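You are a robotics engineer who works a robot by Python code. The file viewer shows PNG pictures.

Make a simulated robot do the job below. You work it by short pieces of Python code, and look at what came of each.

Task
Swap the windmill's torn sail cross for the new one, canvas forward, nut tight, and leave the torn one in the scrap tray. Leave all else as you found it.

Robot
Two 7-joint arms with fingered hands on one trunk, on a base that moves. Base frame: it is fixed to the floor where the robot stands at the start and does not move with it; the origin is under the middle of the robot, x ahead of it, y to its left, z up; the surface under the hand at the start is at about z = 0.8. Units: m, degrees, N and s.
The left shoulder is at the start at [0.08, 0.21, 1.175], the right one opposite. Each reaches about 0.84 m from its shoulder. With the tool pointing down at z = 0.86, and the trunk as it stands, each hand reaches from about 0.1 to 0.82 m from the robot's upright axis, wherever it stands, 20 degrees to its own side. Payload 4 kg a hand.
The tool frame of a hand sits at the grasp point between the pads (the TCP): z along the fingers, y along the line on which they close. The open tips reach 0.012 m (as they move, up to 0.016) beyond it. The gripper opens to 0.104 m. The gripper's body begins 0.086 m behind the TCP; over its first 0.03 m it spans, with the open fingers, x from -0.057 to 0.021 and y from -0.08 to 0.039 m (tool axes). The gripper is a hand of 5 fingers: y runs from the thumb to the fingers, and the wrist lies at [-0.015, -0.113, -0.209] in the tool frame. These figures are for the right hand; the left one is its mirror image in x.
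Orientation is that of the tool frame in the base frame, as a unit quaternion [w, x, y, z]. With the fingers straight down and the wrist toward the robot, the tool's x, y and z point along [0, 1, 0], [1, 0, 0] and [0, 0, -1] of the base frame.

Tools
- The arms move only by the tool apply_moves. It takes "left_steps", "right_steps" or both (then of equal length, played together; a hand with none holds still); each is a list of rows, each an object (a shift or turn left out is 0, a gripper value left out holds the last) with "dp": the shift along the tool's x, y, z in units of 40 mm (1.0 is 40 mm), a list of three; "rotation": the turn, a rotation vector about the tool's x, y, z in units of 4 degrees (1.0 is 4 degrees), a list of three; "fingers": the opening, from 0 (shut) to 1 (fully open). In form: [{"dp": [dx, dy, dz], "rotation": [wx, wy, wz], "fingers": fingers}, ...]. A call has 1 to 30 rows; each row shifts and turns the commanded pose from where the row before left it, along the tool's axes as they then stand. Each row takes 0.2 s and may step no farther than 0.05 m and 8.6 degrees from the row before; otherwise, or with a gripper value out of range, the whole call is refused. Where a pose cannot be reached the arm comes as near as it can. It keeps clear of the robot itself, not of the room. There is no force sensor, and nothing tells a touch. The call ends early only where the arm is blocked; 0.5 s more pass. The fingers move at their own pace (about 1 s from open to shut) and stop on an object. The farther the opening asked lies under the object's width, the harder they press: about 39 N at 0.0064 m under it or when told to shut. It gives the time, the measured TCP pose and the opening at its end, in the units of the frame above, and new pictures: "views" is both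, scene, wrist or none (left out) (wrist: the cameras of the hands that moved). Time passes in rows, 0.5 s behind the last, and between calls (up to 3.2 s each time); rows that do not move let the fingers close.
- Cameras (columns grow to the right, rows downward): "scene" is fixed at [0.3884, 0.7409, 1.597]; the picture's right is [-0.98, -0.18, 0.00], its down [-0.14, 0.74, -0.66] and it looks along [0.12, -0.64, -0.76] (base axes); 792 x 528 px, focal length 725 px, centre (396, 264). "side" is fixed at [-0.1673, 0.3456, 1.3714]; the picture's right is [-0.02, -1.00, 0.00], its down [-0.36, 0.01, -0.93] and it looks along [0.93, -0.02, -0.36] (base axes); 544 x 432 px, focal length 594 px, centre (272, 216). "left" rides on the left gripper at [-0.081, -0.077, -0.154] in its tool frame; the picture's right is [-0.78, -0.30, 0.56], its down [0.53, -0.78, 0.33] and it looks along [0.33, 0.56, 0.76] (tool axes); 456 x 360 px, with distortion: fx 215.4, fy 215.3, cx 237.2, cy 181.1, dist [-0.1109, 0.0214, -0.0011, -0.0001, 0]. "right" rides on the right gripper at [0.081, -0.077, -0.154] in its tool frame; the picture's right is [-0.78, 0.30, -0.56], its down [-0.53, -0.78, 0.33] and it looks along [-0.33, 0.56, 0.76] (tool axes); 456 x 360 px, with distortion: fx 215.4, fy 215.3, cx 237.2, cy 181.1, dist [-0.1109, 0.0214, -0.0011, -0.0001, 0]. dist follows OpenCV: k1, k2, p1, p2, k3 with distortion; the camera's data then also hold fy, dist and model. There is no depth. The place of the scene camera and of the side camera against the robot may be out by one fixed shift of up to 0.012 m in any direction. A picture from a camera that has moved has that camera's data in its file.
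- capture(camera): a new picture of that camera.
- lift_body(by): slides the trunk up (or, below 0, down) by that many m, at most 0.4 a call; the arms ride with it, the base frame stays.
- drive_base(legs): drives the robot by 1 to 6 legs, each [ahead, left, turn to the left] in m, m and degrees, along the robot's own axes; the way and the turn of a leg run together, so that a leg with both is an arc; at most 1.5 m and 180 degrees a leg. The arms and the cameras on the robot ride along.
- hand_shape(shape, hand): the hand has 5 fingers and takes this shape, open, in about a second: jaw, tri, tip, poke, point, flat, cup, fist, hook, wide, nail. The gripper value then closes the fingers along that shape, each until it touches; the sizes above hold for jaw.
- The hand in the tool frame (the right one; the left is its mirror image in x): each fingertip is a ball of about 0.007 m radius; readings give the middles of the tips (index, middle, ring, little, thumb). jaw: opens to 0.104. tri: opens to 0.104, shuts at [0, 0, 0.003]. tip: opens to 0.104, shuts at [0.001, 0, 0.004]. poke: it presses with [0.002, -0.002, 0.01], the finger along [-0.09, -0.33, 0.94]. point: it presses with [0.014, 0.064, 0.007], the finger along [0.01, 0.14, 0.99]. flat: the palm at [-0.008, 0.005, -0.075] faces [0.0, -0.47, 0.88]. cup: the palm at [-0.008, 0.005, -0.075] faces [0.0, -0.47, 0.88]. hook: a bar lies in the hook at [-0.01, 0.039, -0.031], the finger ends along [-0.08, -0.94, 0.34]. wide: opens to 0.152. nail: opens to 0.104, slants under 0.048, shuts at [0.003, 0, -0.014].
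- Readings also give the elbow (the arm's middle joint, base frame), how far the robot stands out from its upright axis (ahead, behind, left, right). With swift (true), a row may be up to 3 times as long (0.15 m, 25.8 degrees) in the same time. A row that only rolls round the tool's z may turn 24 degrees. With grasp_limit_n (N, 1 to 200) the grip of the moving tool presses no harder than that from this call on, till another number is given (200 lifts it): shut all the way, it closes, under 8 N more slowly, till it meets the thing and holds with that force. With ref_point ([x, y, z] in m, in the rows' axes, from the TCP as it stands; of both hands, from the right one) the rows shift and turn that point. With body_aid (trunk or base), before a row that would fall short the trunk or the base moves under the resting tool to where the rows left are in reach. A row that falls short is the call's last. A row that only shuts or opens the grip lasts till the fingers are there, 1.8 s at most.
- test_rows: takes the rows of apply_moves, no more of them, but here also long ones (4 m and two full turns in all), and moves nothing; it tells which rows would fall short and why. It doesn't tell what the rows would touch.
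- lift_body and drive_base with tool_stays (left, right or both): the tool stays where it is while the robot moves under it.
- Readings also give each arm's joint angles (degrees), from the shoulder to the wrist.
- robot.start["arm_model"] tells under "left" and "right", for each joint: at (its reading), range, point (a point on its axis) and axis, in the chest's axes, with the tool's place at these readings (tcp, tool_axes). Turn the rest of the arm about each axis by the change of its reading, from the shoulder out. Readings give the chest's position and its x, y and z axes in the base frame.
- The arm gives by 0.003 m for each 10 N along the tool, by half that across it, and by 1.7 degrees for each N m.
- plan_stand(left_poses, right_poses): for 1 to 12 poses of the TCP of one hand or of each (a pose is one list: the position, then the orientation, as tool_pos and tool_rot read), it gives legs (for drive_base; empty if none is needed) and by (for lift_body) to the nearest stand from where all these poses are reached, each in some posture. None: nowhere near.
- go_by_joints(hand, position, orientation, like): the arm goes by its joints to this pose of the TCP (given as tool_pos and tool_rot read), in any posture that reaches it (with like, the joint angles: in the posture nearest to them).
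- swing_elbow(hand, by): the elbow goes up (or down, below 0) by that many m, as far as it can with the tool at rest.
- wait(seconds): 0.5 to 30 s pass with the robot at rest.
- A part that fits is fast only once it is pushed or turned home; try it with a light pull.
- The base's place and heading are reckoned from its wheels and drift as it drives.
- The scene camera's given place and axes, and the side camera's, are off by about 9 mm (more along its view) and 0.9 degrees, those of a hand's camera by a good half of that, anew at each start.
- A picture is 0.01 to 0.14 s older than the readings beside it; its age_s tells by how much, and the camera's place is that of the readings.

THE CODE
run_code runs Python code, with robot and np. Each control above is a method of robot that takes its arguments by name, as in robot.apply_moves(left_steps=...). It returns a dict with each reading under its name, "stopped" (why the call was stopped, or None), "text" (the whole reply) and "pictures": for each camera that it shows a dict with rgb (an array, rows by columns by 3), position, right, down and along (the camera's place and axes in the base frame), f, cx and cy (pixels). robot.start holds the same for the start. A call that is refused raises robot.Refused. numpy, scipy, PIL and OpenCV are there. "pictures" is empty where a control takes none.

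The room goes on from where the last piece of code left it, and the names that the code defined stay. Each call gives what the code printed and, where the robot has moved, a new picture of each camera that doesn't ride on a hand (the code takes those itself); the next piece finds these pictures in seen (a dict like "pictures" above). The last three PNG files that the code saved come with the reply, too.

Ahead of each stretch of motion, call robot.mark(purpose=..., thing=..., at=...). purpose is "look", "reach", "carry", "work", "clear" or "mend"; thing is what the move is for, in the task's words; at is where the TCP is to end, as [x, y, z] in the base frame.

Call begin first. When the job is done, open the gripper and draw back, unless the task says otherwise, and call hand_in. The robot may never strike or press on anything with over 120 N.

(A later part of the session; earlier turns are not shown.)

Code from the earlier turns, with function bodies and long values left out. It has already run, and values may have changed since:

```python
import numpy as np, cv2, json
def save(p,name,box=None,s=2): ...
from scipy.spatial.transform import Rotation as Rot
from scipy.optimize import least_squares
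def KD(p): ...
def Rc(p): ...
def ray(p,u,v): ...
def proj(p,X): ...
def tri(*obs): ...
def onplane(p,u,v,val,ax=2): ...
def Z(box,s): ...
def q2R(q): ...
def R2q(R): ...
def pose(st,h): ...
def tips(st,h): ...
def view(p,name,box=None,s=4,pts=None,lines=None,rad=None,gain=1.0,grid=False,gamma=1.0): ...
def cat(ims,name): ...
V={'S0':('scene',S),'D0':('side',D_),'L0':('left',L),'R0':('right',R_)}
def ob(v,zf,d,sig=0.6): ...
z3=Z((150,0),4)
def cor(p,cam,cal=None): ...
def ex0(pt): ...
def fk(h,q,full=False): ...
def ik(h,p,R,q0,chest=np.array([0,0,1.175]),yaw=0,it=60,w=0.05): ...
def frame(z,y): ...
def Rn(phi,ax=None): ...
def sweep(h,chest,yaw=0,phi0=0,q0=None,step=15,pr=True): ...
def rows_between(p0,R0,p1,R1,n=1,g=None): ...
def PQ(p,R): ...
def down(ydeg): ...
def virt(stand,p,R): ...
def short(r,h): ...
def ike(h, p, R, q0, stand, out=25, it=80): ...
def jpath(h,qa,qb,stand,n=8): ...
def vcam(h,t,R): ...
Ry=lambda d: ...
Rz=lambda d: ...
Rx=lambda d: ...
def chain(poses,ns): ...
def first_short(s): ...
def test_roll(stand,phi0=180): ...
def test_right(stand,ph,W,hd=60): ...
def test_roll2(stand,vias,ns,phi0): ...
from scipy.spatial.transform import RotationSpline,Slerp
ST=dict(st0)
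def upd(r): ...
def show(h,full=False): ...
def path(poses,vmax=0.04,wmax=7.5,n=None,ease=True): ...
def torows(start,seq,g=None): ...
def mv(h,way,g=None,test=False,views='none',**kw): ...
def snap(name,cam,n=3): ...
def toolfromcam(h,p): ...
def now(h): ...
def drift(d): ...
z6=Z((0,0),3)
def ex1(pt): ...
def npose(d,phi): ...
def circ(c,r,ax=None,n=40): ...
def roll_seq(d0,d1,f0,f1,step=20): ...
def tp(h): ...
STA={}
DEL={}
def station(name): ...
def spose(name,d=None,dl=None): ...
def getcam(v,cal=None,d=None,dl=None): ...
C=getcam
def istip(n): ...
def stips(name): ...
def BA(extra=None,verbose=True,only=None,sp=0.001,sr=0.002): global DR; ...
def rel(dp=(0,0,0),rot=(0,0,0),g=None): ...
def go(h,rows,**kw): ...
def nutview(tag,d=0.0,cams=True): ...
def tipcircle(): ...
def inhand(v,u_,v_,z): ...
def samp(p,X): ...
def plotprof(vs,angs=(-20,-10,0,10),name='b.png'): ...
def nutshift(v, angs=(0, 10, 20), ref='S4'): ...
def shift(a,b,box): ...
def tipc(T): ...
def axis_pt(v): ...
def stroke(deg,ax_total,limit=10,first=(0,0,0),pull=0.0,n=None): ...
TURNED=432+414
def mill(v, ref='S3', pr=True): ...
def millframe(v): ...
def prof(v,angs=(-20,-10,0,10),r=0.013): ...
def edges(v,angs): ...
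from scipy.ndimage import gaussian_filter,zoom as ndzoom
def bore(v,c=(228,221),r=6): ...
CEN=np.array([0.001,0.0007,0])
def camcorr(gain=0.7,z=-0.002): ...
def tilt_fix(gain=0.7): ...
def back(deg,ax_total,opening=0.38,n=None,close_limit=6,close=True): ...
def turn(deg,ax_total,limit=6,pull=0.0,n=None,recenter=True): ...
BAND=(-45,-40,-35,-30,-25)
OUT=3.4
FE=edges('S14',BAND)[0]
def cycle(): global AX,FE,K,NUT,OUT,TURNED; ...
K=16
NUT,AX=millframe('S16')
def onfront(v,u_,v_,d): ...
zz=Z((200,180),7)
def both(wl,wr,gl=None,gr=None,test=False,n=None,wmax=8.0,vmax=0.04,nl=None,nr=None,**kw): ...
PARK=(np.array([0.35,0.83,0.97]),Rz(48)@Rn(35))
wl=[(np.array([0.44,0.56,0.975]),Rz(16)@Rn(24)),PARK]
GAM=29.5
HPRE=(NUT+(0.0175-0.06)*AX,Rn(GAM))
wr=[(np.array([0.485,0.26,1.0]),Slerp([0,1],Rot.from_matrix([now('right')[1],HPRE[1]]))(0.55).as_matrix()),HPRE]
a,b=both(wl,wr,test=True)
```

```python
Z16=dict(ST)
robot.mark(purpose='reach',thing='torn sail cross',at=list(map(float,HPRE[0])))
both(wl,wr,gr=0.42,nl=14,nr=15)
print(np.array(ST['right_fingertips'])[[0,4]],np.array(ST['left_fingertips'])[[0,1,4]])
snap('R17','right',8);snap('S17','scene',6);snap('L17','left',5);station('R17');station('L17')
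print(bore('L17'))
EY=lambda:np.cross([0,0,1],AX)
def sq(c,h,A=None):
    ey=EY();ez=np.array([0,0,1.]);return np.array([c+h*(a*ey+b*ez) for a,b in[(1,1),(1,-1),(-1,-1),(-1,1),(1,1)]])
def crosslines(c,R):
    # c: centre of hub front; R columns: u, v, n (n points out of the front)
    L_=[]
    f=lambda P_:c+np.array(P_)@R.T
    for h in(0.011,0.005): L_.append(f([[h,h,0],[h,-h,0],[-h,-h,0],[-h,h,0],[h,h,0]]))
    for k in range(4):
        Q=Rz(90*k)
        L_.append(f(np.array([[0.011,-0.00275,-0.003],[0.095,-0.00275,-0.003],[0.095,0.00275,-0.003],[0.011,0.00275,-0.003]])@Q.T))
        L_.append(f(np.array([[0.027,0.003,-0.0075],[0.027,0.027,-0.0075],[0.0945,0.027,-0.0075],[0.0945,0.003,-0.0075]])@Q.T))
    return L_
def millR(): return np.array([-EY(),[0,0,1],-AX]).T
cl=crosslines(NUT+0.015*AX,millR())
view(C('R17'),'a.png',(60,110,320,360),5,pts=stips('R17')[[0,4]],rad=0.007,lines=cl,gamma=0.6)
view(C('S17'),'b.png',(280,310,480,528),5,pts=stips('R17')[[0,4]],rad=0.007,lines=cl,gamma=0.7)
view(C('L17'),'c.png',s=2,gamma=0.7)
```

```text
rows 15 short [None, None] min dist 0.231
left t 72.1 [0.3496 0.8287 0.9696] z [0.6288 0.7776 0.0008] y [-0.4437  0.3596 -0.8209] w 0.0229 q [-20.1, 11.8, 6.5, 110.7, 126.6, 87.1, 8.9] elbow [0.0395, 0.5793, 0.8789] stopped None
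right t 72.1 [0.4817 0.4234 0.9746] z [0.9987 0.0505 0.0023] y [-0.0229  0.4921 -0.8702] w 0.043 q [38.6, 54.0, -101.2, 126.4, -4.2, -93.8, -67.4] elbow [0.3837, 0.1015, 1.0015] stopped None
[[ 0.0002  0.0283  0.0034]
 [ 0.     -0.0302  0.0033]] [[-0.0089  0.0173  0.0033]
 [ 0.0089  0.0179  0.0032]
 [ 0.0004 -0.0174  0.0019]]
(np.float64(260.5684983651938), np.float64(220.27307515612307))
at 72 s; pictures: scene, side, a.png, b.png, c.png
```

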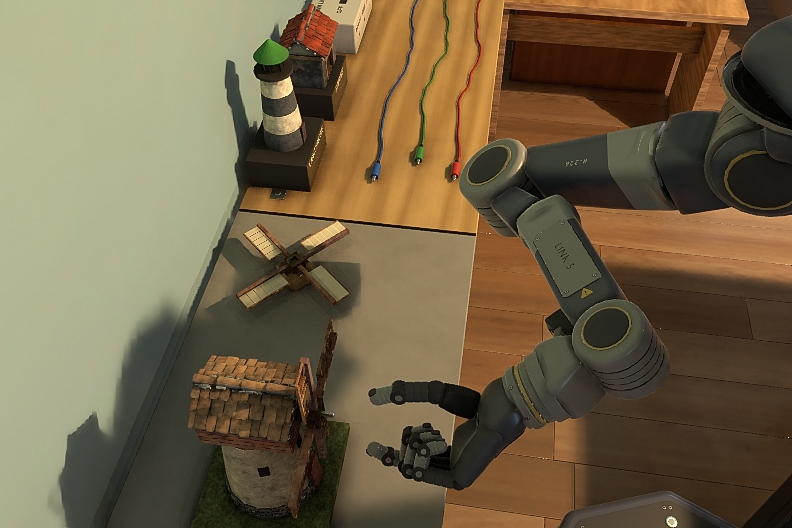

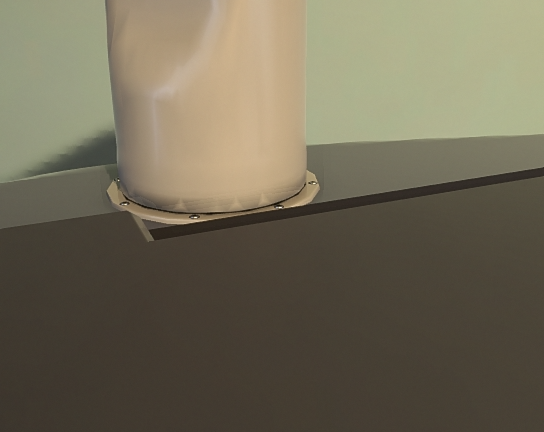

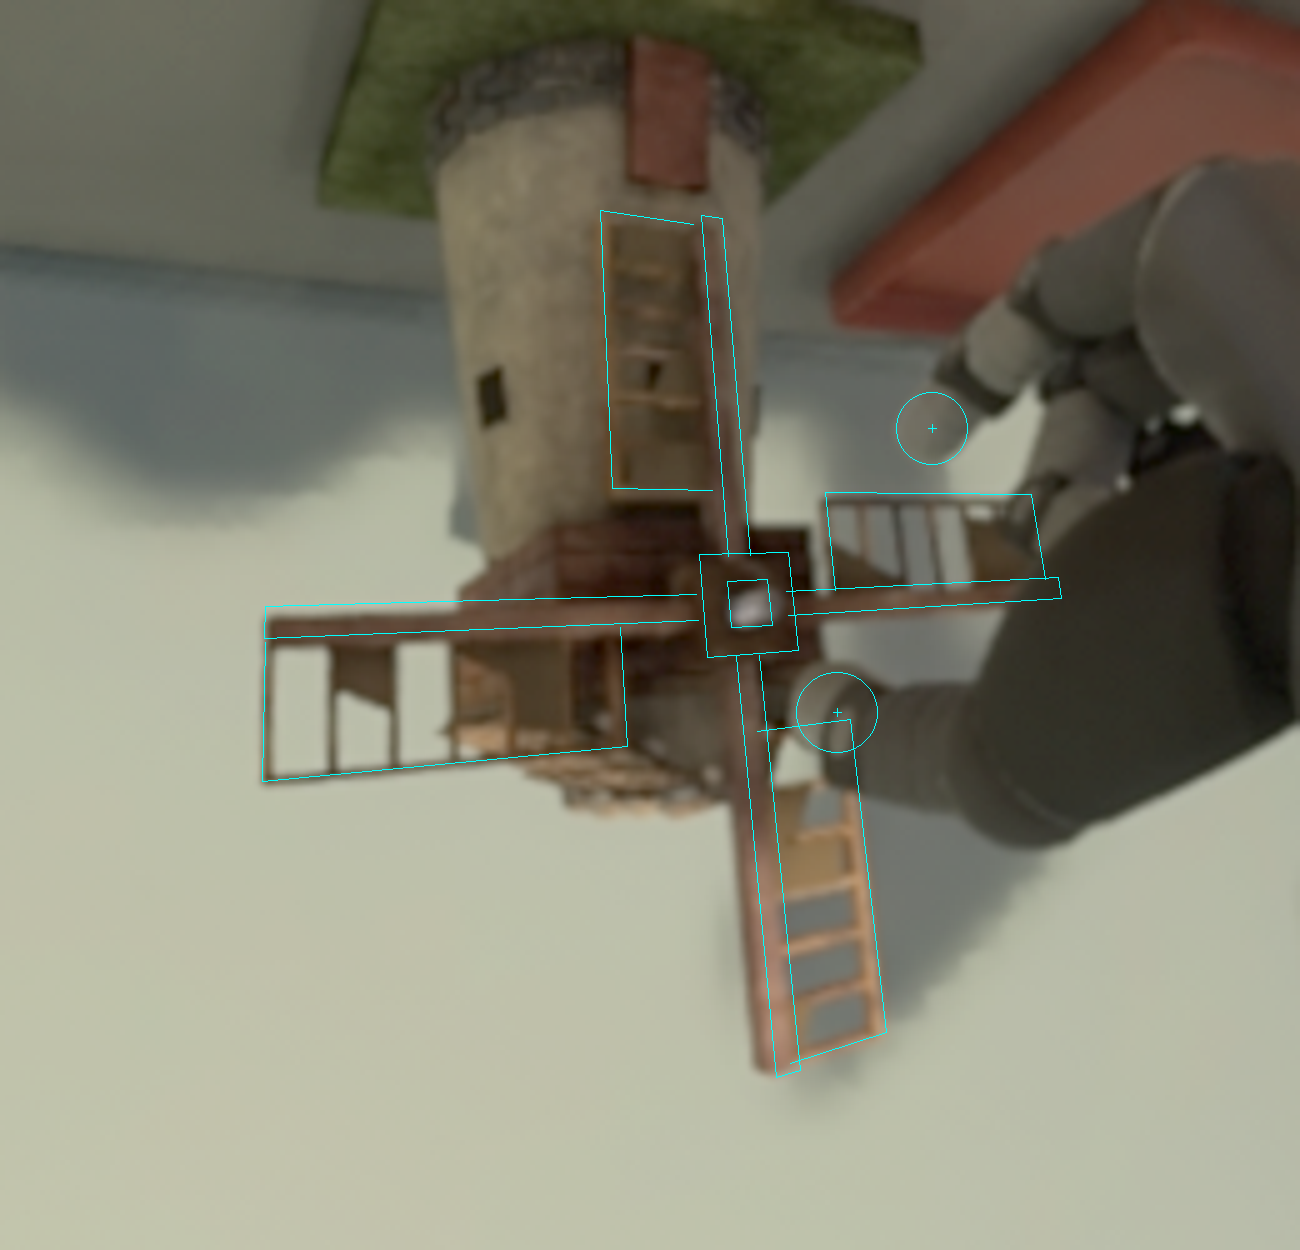

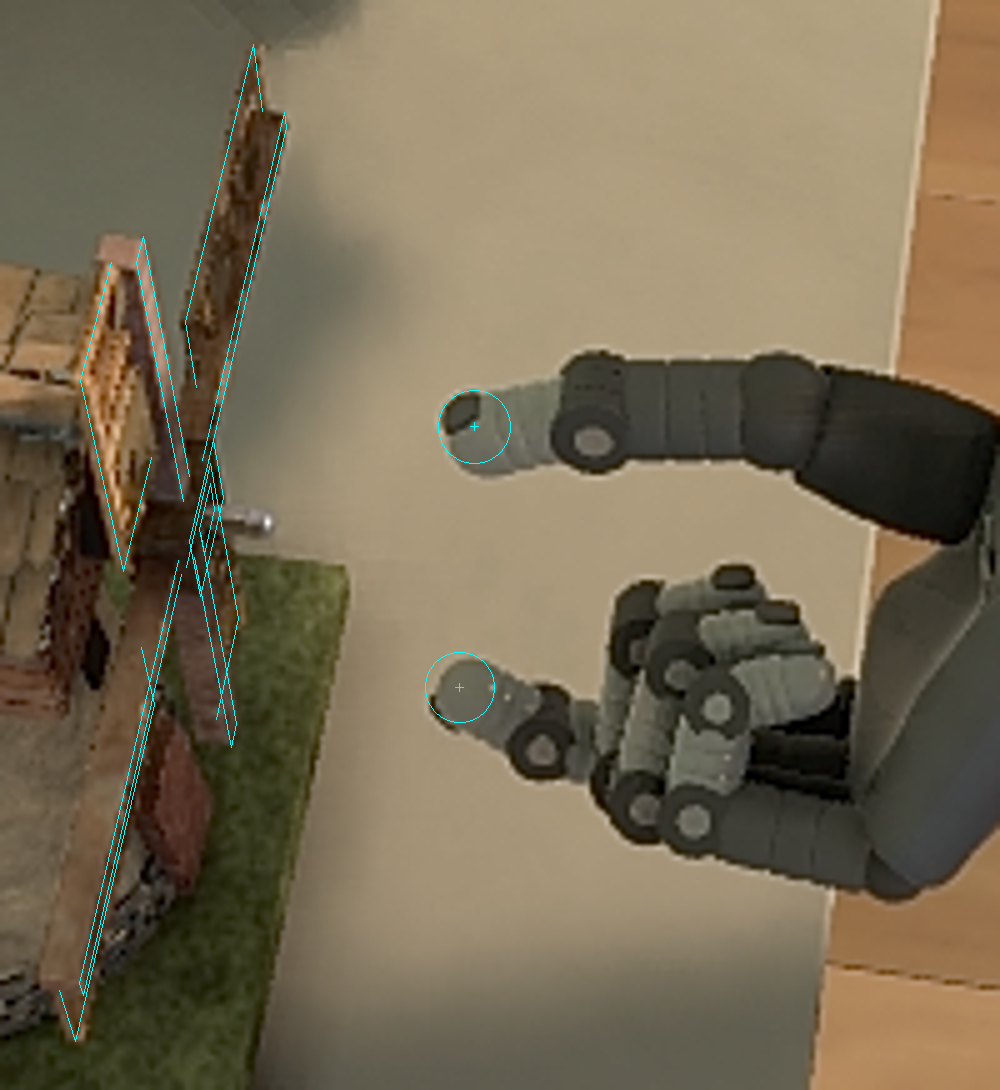

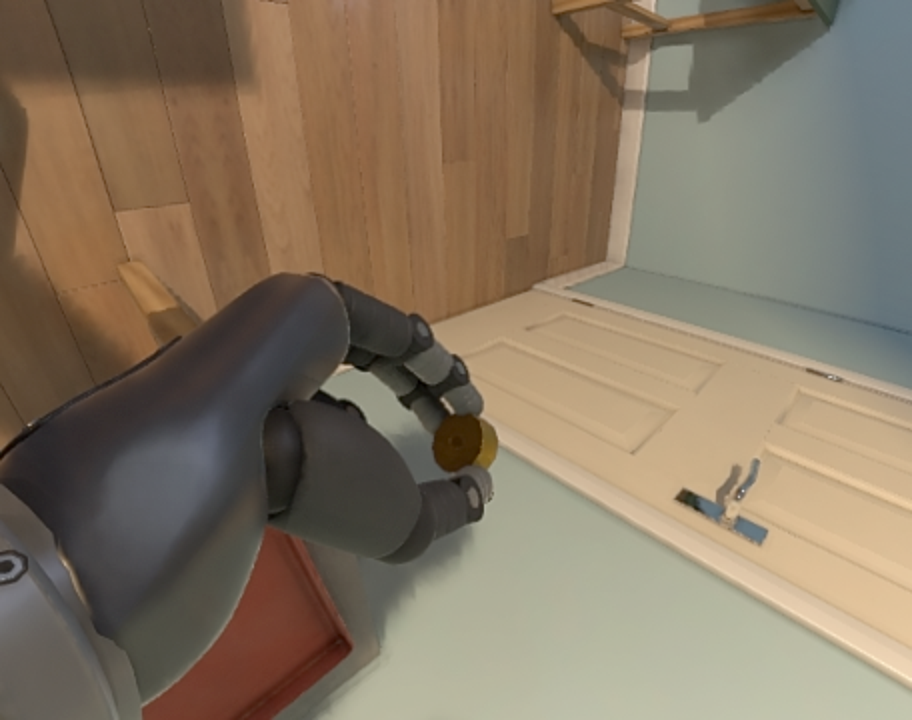

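```python
def corner(k,kind):
    p={'o':[0.0945,0.027,-0.0075],'i':[0.027,0.027,-0.0075]}[kind]
    return Rz(90*k)@np.array(p)
ARM={'R':0,'T':1,'L':2,'B':3}
def solve_station(name,known,tipobs,obj=None,objobs=(),objsig=(0.001,0.02),sp=0.0015,sr=0.002):
    # known: (view,X,u,v,sig); tipobs: (view,tip index,u,v,sig); objobs: (view,local point,u,v,sig) of an object with pose obj
    def f(x):
        DEL[name]=x[:6];t,R=spose(name);r=[x[:3]/sp,x[3:6]/sr];cams={}
        cc=lambda v:cams.setdefault(v,getcam(v))
        for v,X,u,w,s in known: r.append((proj(cc(v),X)[0]-[u,w])/s)
        for v,i,u,w,s in tipobs: r.append((proj(cc(v),t+R@STA[name][3][i])[0]-[u,w])/s)
        if obj is not None:
            c=obj[0]+x[6:9];Q=Rot.from_rotvec(x[9:]).as_matrix()@obj[1]
            r+=[x[6:9]/objsig[0],x[9:]/objsig[1]]
            for v,X,u,w,s in objobs: r.append((proj(cc(v),c+Q@X)[0]-[u,w])/s)
        return np.concatenate(r)
    so=least_squares(f,np.zeros(12 if obj is not None else 6),x_scale=0.01,loss='soft_l1',f_scale=2);r=f(so.x);x=so.x
    print(name,'delta mm',(x[:3]*1000).round(1),np.degrees(x[3:6]).round(2),'resid',r[len(x):].round(1))
    if obj is not None:
        print('  obj moved',(x[6:9]*1000).round(1),np.degrees(x[9:]).round(2))
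        return obj[0]+x[6:9],Rot.from_rotvec(x[9:]).as_matrix()@obj[1]
z=Z((60,110),5);zS=Z((280,310),5)
oo=[('R17',corner(ARM[a],k),*z(*xy),0.7) for a,k,xy in[('B','o',(598,223)),('R','o',(263,781)),('T','o',(882,1040)),('L','i',(823,499)),('B','i',(613,501)),('R','i',(622,748))]]
oo+=[('S17',corner(ARM[a],k),*zS(*xy),0.7) for a,k,xy in[('R','o',(254,48)),('L','o',(74,1040)),('T','o',(79,378))]]
OC=solve_station('R17',[],[('S17',0,*zS(462,695),0.8),('S17',4,*zS(478,433),0.8)],(NUT+0.015*AX,millR()),oo,objsig=(0.0005,0.02))
t,R=spose('R17');print('hub front in tool',R.T@(OC[0]-t));print(R.T@OC[1])
print('roll of cross in tool',np.degrees(np.arctan2(*(R.T@OC[1][:,1])[[0,1]]*[1,-1])))
```

```text
R17 delta mm [-0.9  0.3 -1.2] [-0.    0.02 -0.02] resid [-0.1  0.4 -0.2  0.   0.9 -1.6 -0.9  1.   0.   0.1  0.1  0.  -0.6 -1.8  0.6  1.  -0.4 -0.6 -0.4  0.6  0.6 -0.1]
  obj moved [ 0.3  0.2 -0. ] [ 0.44 -0.18  0.02]
hub front in tool [ 0.0014 -0.0029  0.0562]
[[ 0.8739 -0.486   0.0002]
 [-0.486  -0.8739  0.0017]
 [-0.0006 -0.0015 -1.    ]]
roll of cross in tool -29.08114543604048
at 72 s; pictures: none, as the robot has not moved
```

```python
robot.mark(purpose='reach',thing='torn sail cross',at=list(map(float,NUT+0.0175*AX)))
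go('right',[rel((0.0014,-0.0024,0.018)),rel((0,0,0.022)),rel((0,0,0.012)),rel((0,0,0.0065))])
def hubview(tag,cl,box=(170,170,290,280),sbox=(285,365,385,475),gam=0.55):
    snap('R'+tag,'right',8);snap('S'+tag,'scene',6);station('R'+tag)
    a=view(C('R'+tag),'a.png',box,6.5,pts=stips('R'+tag)[[0,4]],rad=0.007,lines=cl,gamma=gam)
    b=view(C('S'+tag),'a.png',sbox,6.5,pts=stips('R'+tag)[[0,4]],rad=0.007,lines=cl,gamma=gam);cat([a,b],'a.png')
    view(C('R'+tag),'b.png',(90,100,350,360),5,gamma=0.6)
hubview('18',crosslines(*OC));mill('S18')
t,R=spose('R18');print('hub front in tool',R.T@(OC[0]-t))
```

```text
right t 73.7 [0.5393 0.4249 0.9771] z [0.9986 0.0523 0.004 ] y [-0.0223  0.4919 -0.8703] w 0.043 q [42.4, 57.9, -95.9, 119.2, 2.8, -82.8, -71.7] elbow [0.3853, 0.0831, 1.017] stopped None
mill at nut: dx,dy mm [-0.26 -1.53] yaw 0.63 n 6 rms [0.1]
hub front in tool [ 0.0016  0.0011 -0.0024]
at 74 s; pictures: scene, side, a.png, b.png
```

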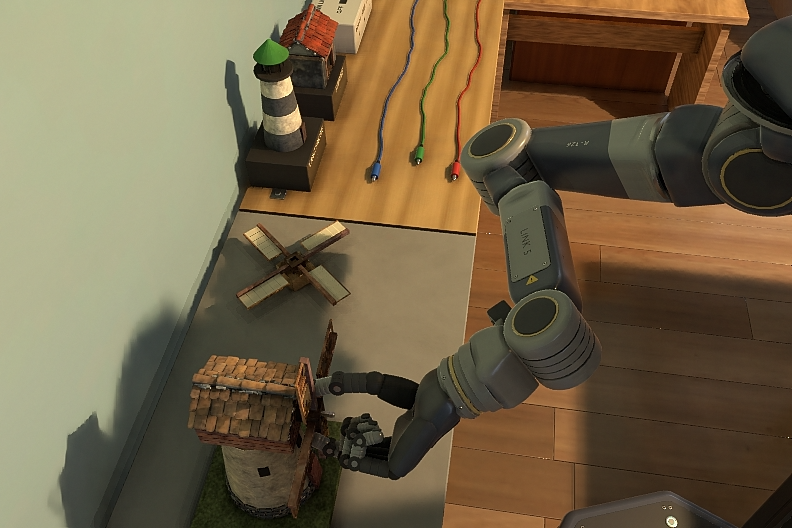

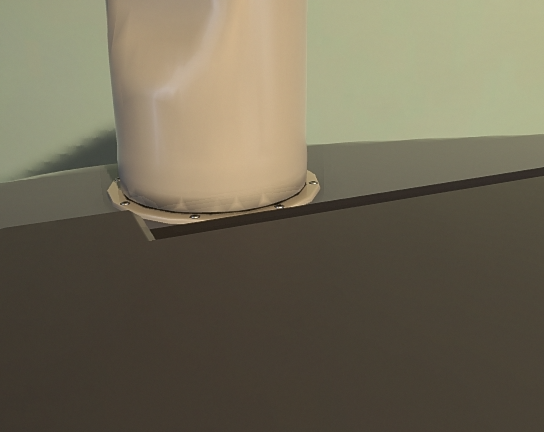

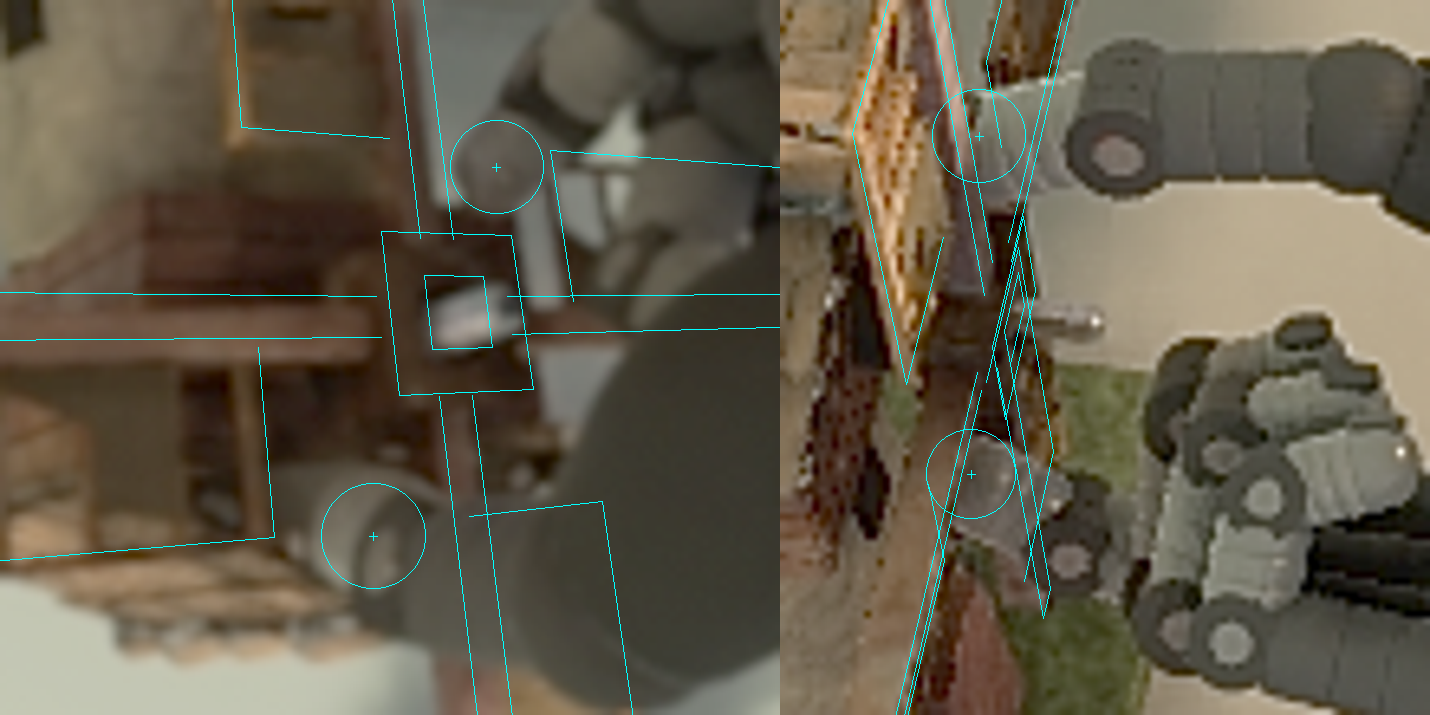

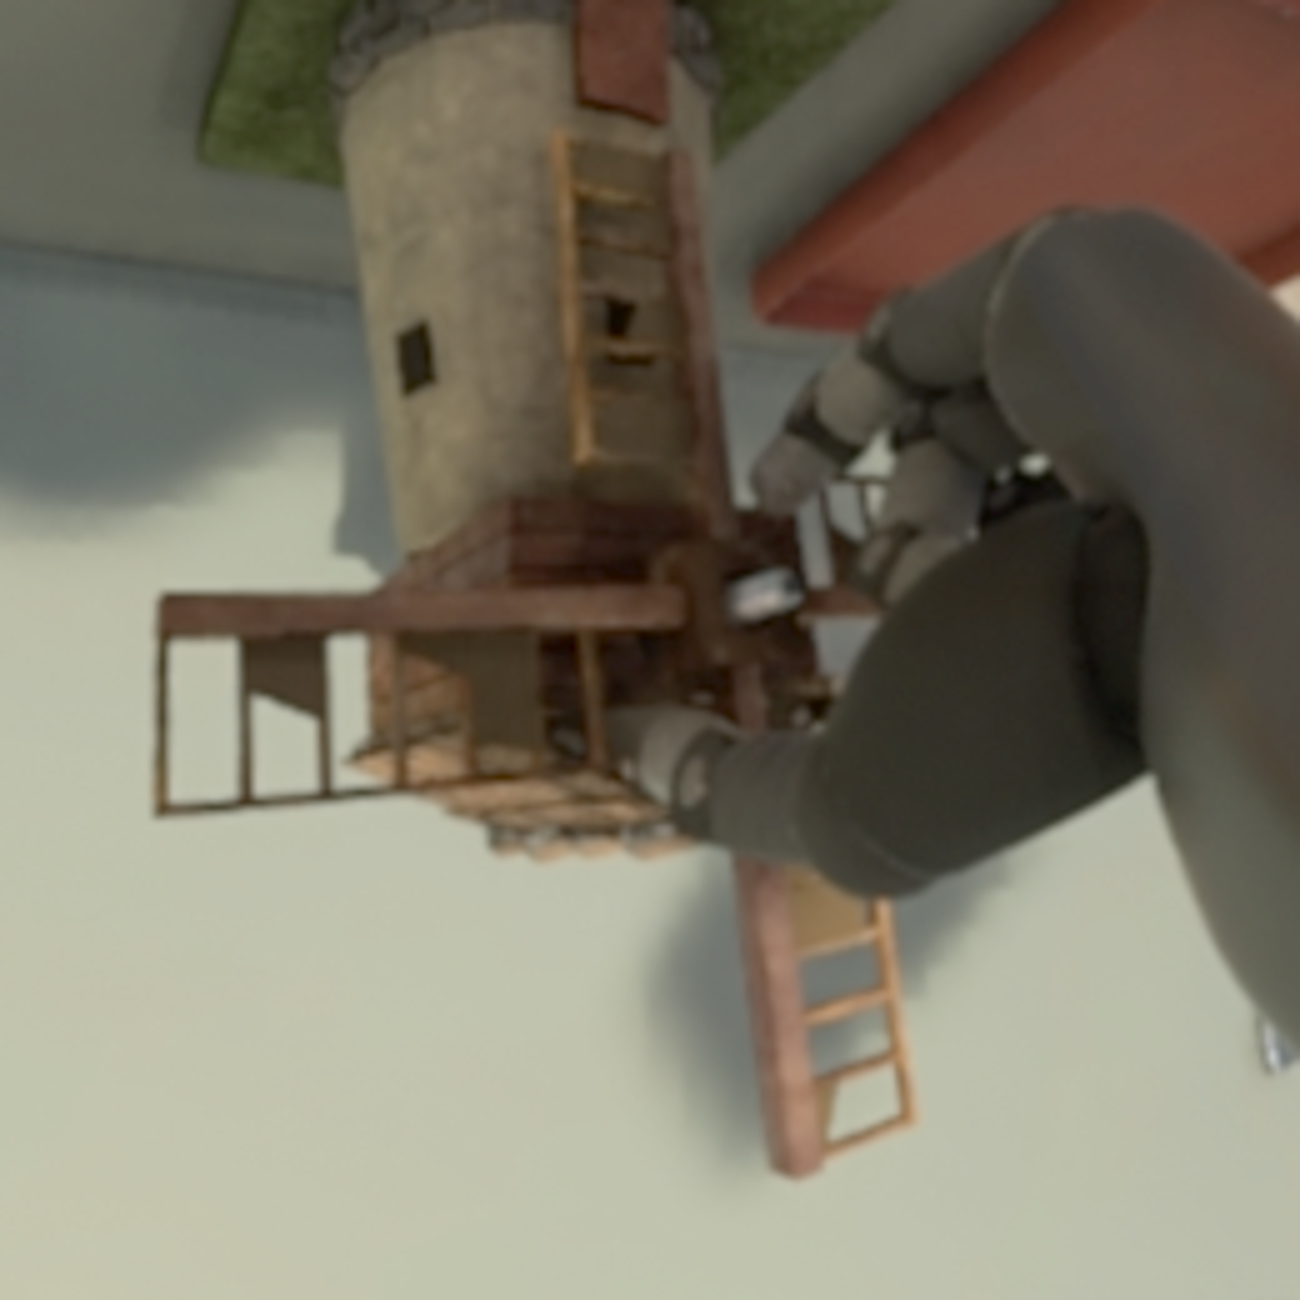

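```python
z=Z((90,100),5)
oo=[('R18',corner(ARM[a],k),*z(*xy),0.7) for a,k,xy in[('B','o',(557,135)),('R','o',(157,812)),('T','o',(912,1120)),('B','i',(580,464)),('R','i',(598,768))]]
_=solve_station('R18',[],[],OC,oo,objsig=(0.0003,0.004))
t,R=spose('R18');e=R.T@(OC[0]-t);print('hub front in tool',e)
d=np.clip(e-[0,-0.0005,-0.0025],-0.002,0.002);d[np.abs(d)<0.0006]=0;print(d)
go('right',[rel(d,g=0.0),rel(g=0.0),rel(g=0)],grasp_limit_n=12)
print(np.array(ST['right_fingertips'])[[0,4]],ST['left_gripper_width'])
hubview('19',crosslines(*OC));mill('S19')
```

```text
R18 delta mm [-2.3 -0.1 -1. ] [ 0.01  0.01 -0.01] resid [-0.2  0.1 -0.4 -0.2 -0.6  0.2 -0.1 -1.8  2.1  0.9]
  obj moved [0.1 0.  0. ] [-0.05 -0.03  0.04]
hub front in tool [ 0.0012  0.0002 -0.    ]
[0.0012 0.0007 0.002 ]
right t 74.8 [0.5392 0.4243 0.9751] z [0.9986 0.053  0.0019] y [-0.0245  0.4934 -0.8695] w 0.0272 q [42.7, 57.9, -96.2, 119.1, 2.8, -82.4, -71.7] elbow [0.3887, 0.081, 1.0195] stopped None
[[ 0.0005  0.0196  0.0036]
 [ 0.0002 -0.0218  0.0034]] 0.0215
mill at nut: dx,dy mm [-0.27 -1.51] yaw 0.63 n 6 rms [0.09]
at 75 s; pictures: scene, side, a.png, b.png
```

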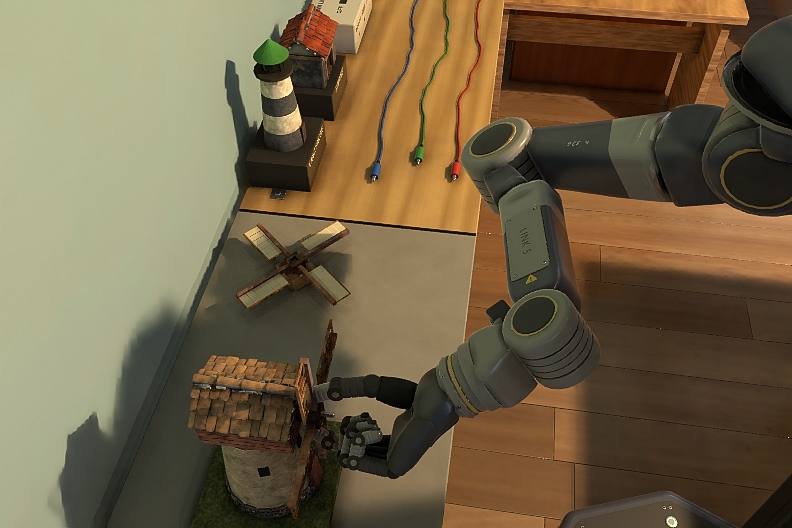

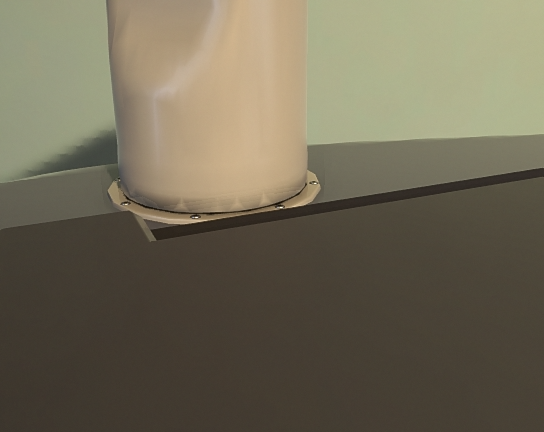

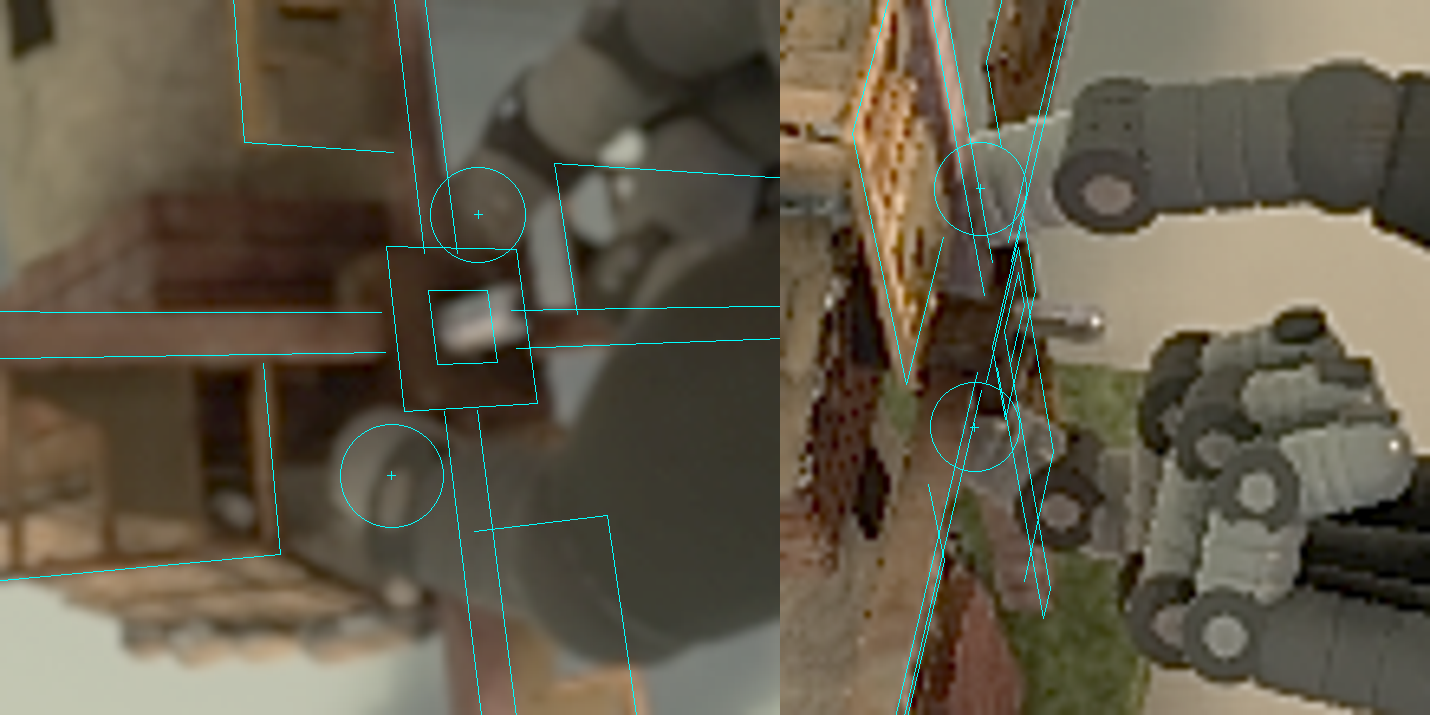

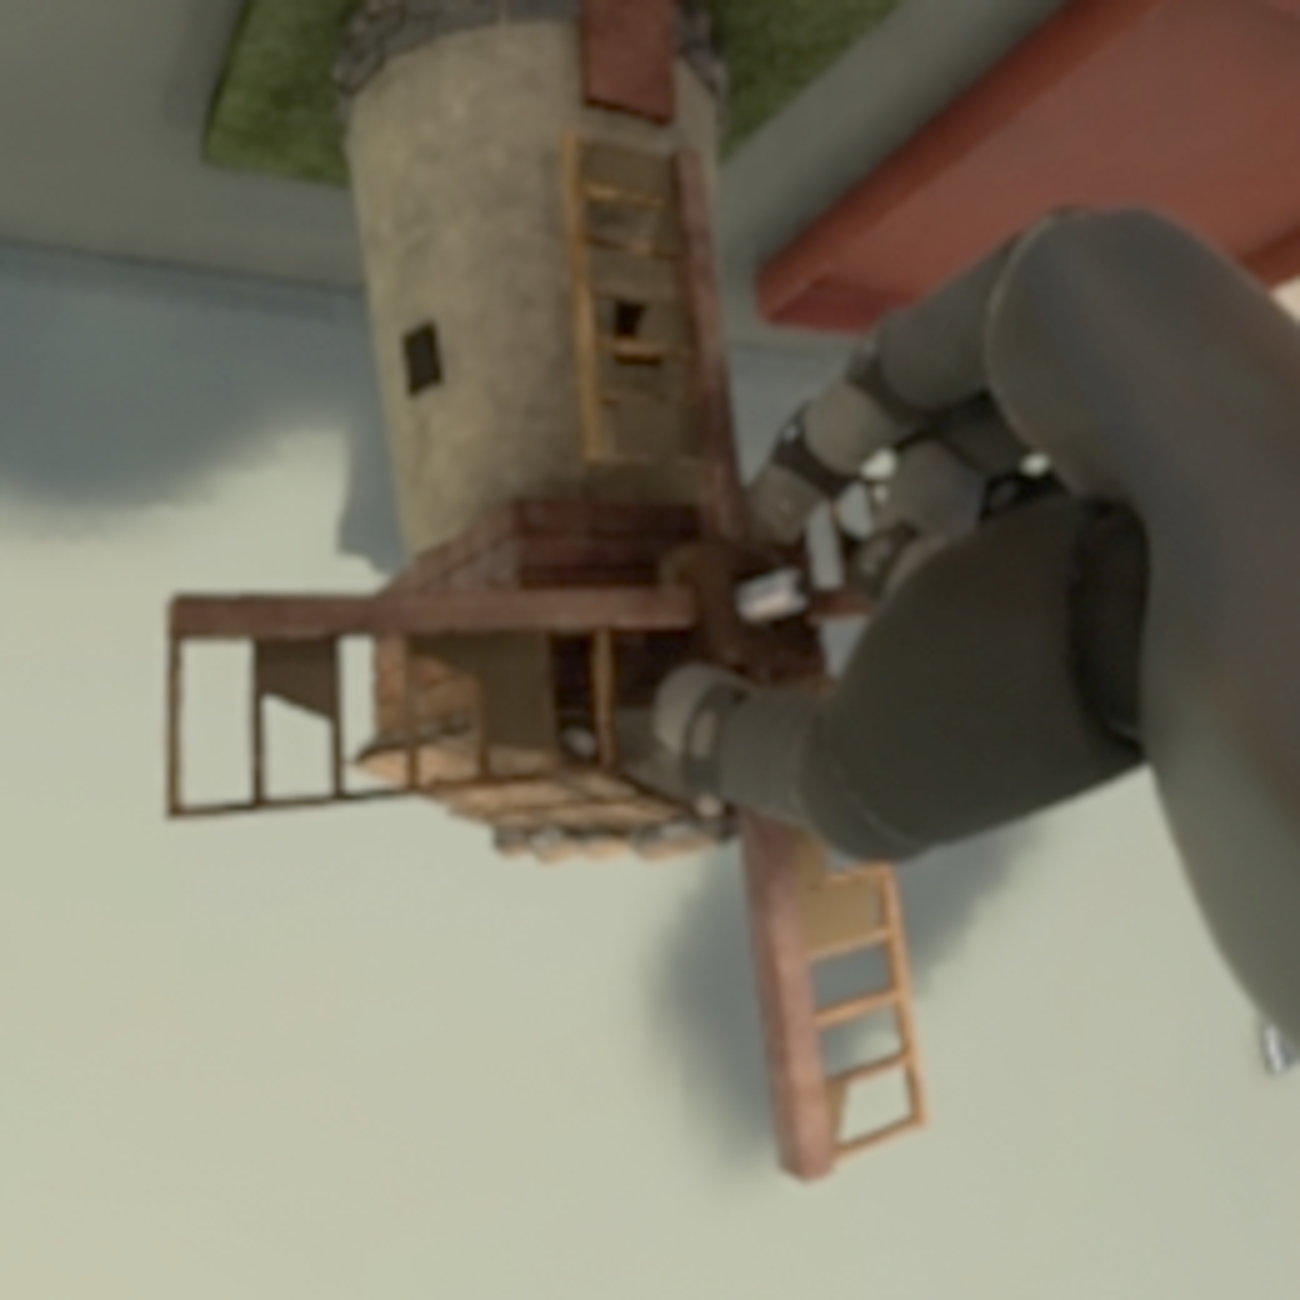

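```python
robot.mark(purpose='carry',thing='torn sail cross',at=list(map(float,NUT-0.0275*AX)))
go('right',[rel((0,0,-d),g=0) for d in(0.003,0.006,0.01,0.013,0.013)])
print(np.array(ST['right_fingertips'])[[0,4]],ST['left_gripper_width'])
hubview('20',crosslines(OC[0]-0.045*AX,OC[1]),sbox=(285,365,395,475));mill('S20')
view(C('S20'),'c.png',(280,310,400,528),6,gamma=0.6)
```

```text
right t 76.3 [0.4943 0.4215 0.9757] z [0.9986 0.0538 0.002 ] y [-0.0248  0.4937 -0.8693] w 0.0237 q [40.8, 55.0, -100.3, 125.4, -2.4, -90.7, -68.6] elbow [0.3855, 0.0926, 1.005] stopped None
[[ 0.0008  0.0159  0.0042]
 [ 0.     -0.0203  0.0027]] 0.0206
mill at nut: dx,dy mm [-0.28 -1.49] yaw 0.65 n 5 rms [0.16]
at 76 s; pictures: scene, side, a.png, b.png, c.png
```

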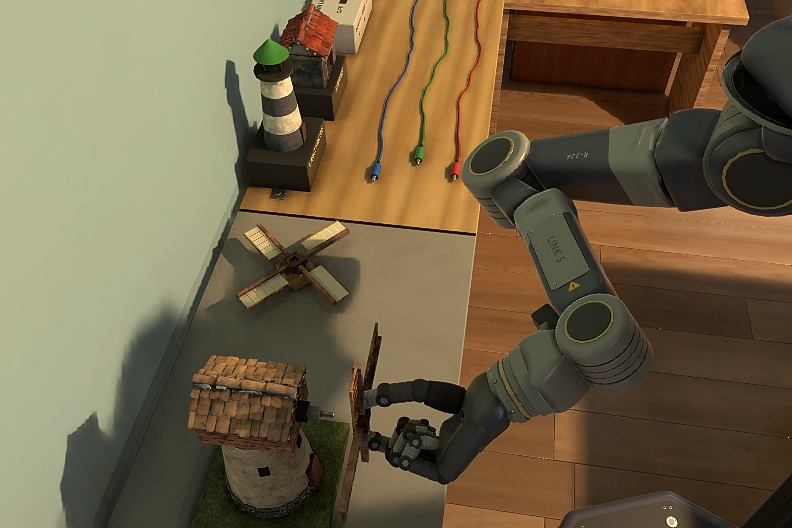

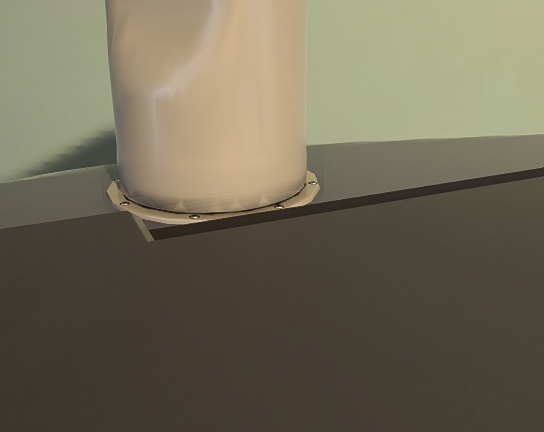

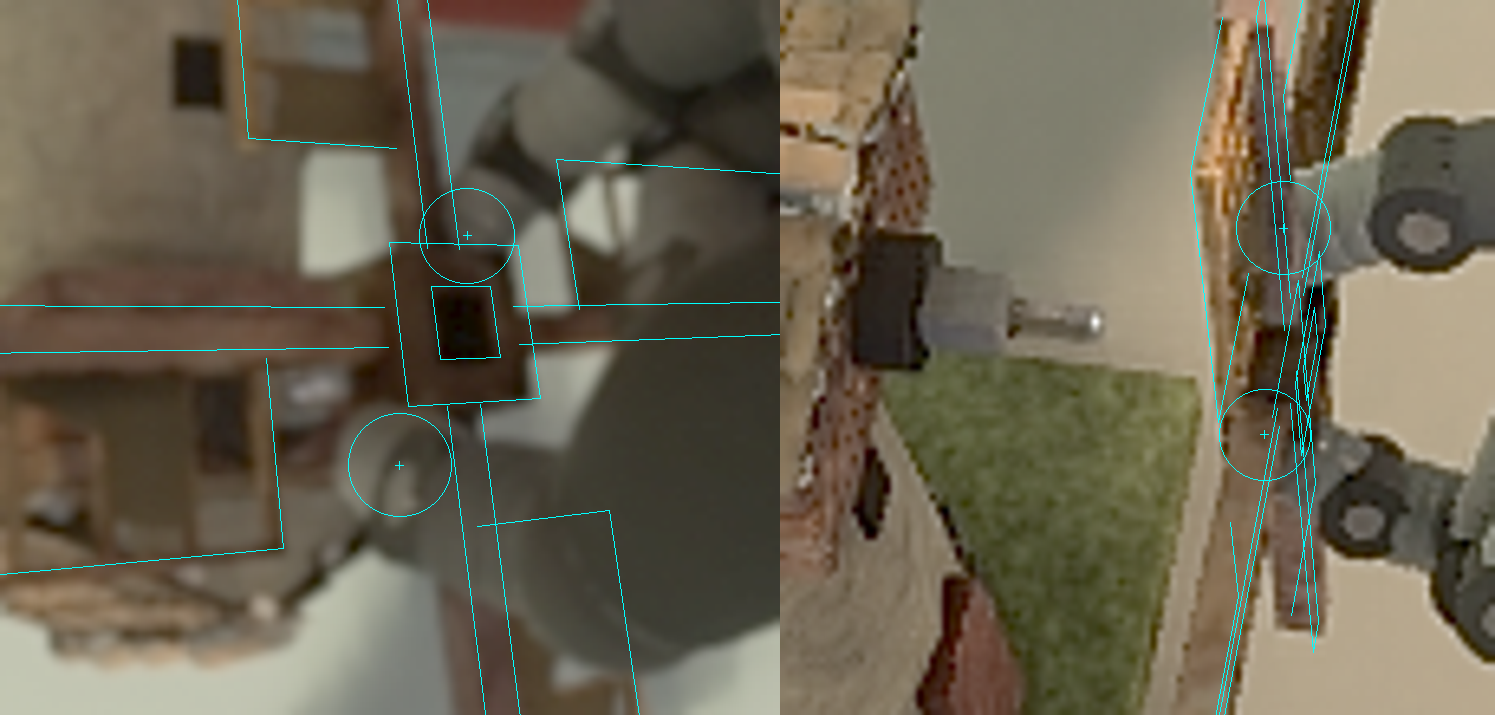

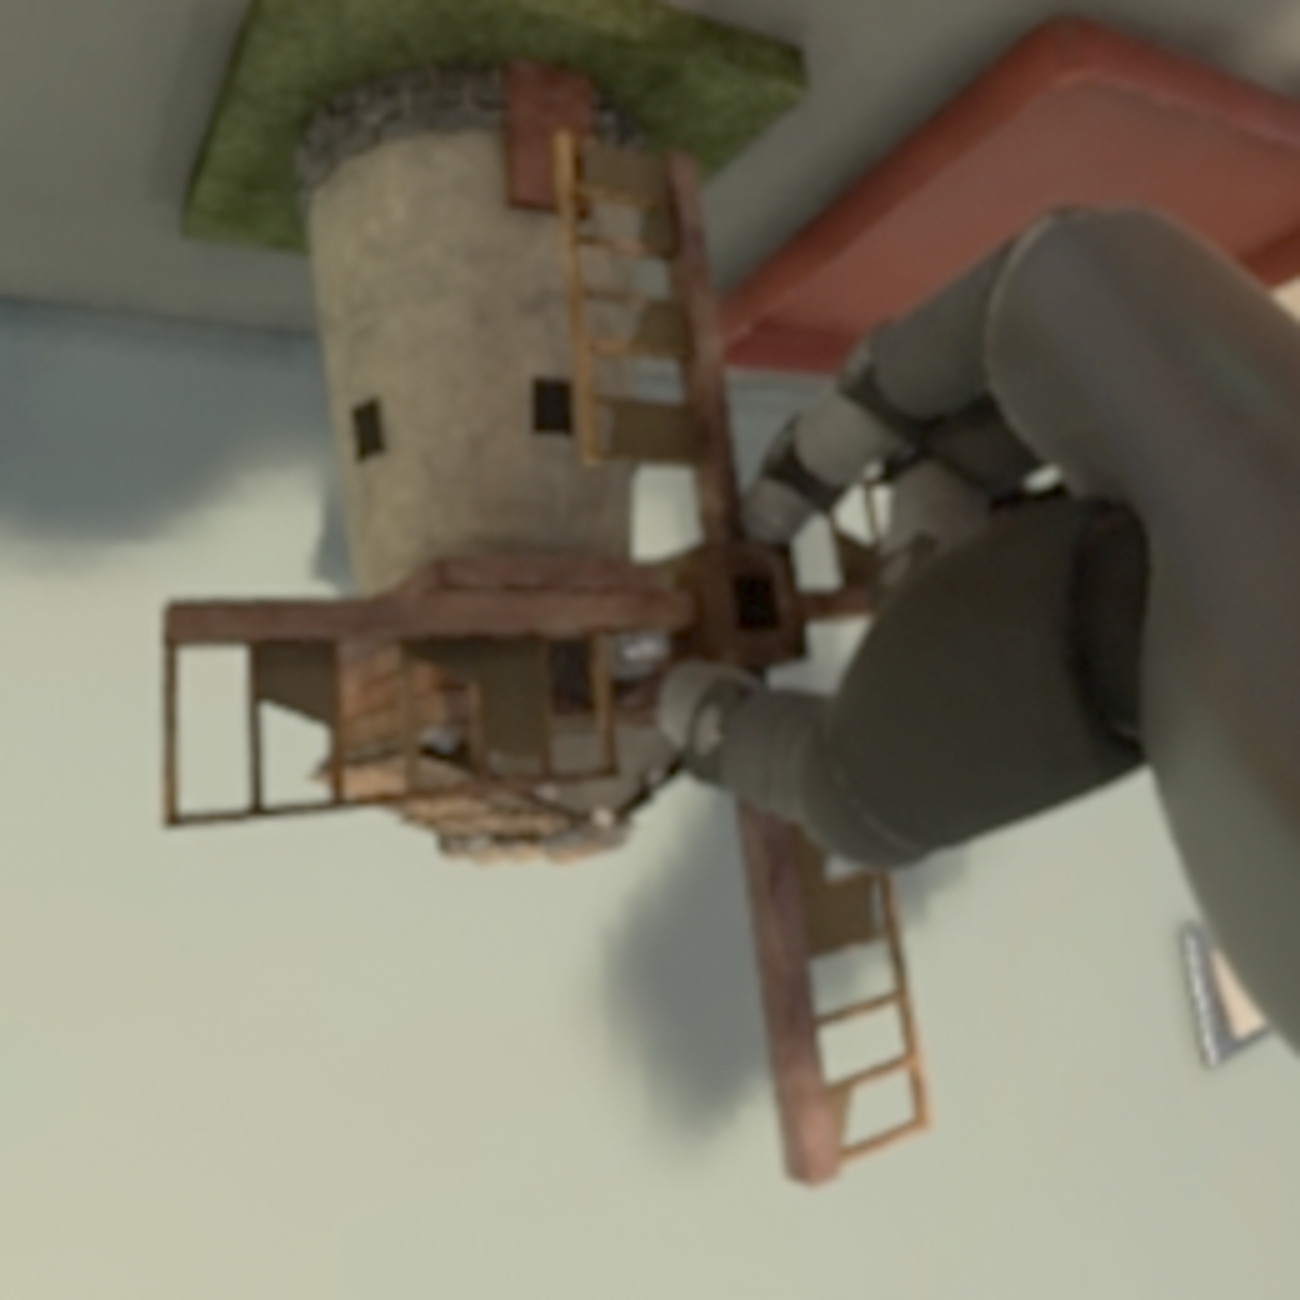

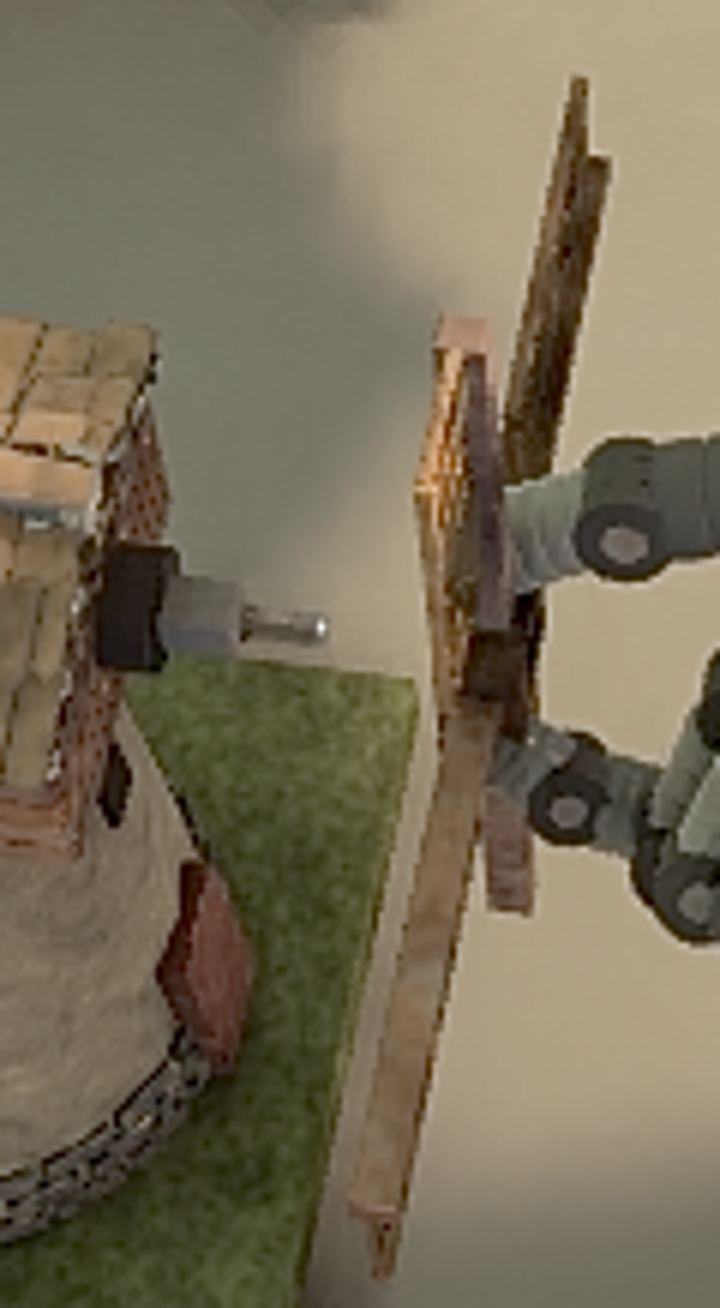

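```python
Z20=dict(ST)
zL6=Z((140,60),4);zR20=Z((90,100),5);zR17=Z((60,110),5)
print('BR',tri((C('L3'),*z6(1203,478)),(C('R17'),*zR17(835,325)),(C('L6'),*zL6(370,423))))
print('BL',tri((C('L0'),*z3(55,805)),(C('L2'),*z6(962,122)),(C('L6'),*zL6(404,72))))
print('FR',tri((C('L3'),*z6(1150,140)),(C('L0'),*z3(416,868))))
print('FL',tri((C('L2'),*z6(1058,305)),(C('L4'),*Z((0,0),2)(212,186))))
TC=np.array([0.581,0.682]);TY=6.5
def trayline(h,z): return np.array([[*(TC+(Rz(TY)@[a*h,b*h,0])[:2]),z] for a,b in[(1,1),(1,-1),(-1,-1),(-1,1),(1,1)]])
def dens(P_,n=10): return np.concatenate([np.linspace(P_[i],P_[i+1],n) for i in range(len(P_)-1)])
tl=[dens(trayline(0.12,0.827)),dens(trayline(0.108,0.805))]
a=view(C('L2'),'a.png',(300,0,456,120),4,lines=tl,gamma=0.6);b=view(C('L6'),'a.png',(100,20,260,180),4,lines=tl,gamma=0.6);cat([a,b],'a.png')
CT=np.array([[0.8739,-0.486,0],[-0.486,-0.8739,0],[0,0,-1]])
pts=np.concatenate(crosslines(np.array([0,-0.001,-0.0025]),CT))
for hd in range(20,111,10):
    P_=pts@down(hd).T@Rz(TY);q,e,el=ike('right',[*TC,0.821],down(hd),np.array([0,60,-30,40,0,-50,0.]),(0,0.352,22.6,0),40)
    print(hd,np.abs(P_[:,:2]).max().round(3),q.round(),round(e,4))
```

```text
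BR (array([0.7026, 0.5799, 0.8269]), array([0.0007, 0.0012, 0.0017]))
BL (array([0.682 , 0.8169, 0.8242]), array([0.0015, 0.0022, 0.0027]))
FR (array([0.479 , 0.5511, 0.8102]), array([0.0003, 0.0003]))
FL (array([0.4488, 0.7859, 0.8229]), array([0.0013, 0.0013]))
20 0.085 [-20.  63. -44.  31.  10. -62.  51.] 0.0
30 0.092 [-16.  62. -45.  35.  16. -58.  39.] 0.0
40 0.097 [-14.  61. -45.  36.  23. -55.  26.] 0.0
50 0.099 [-12.  62. -45.  36.  32. -52.  11.] 0.0
60 0.098 [-11.  63. -44.  33.  42. -51.  -5.] 0.0
70 0.096 [-11.  65. -43.  28.  52. -51. -23.] 0.0
80 0.094 [-13.  69. -42.  19.  63. -53. -41.] 0.0
90 0.09 [-17.  75. -40.   2.  73. -55. -63.] 0.001
100 0.083 [-17.  75. -40.   2.  76. -59. -73.] 0.0126
110 0.085 [-16.  75. -40.   2.  78. -62. -82.] 0.0248
at 76 s; pictures: a.png
```

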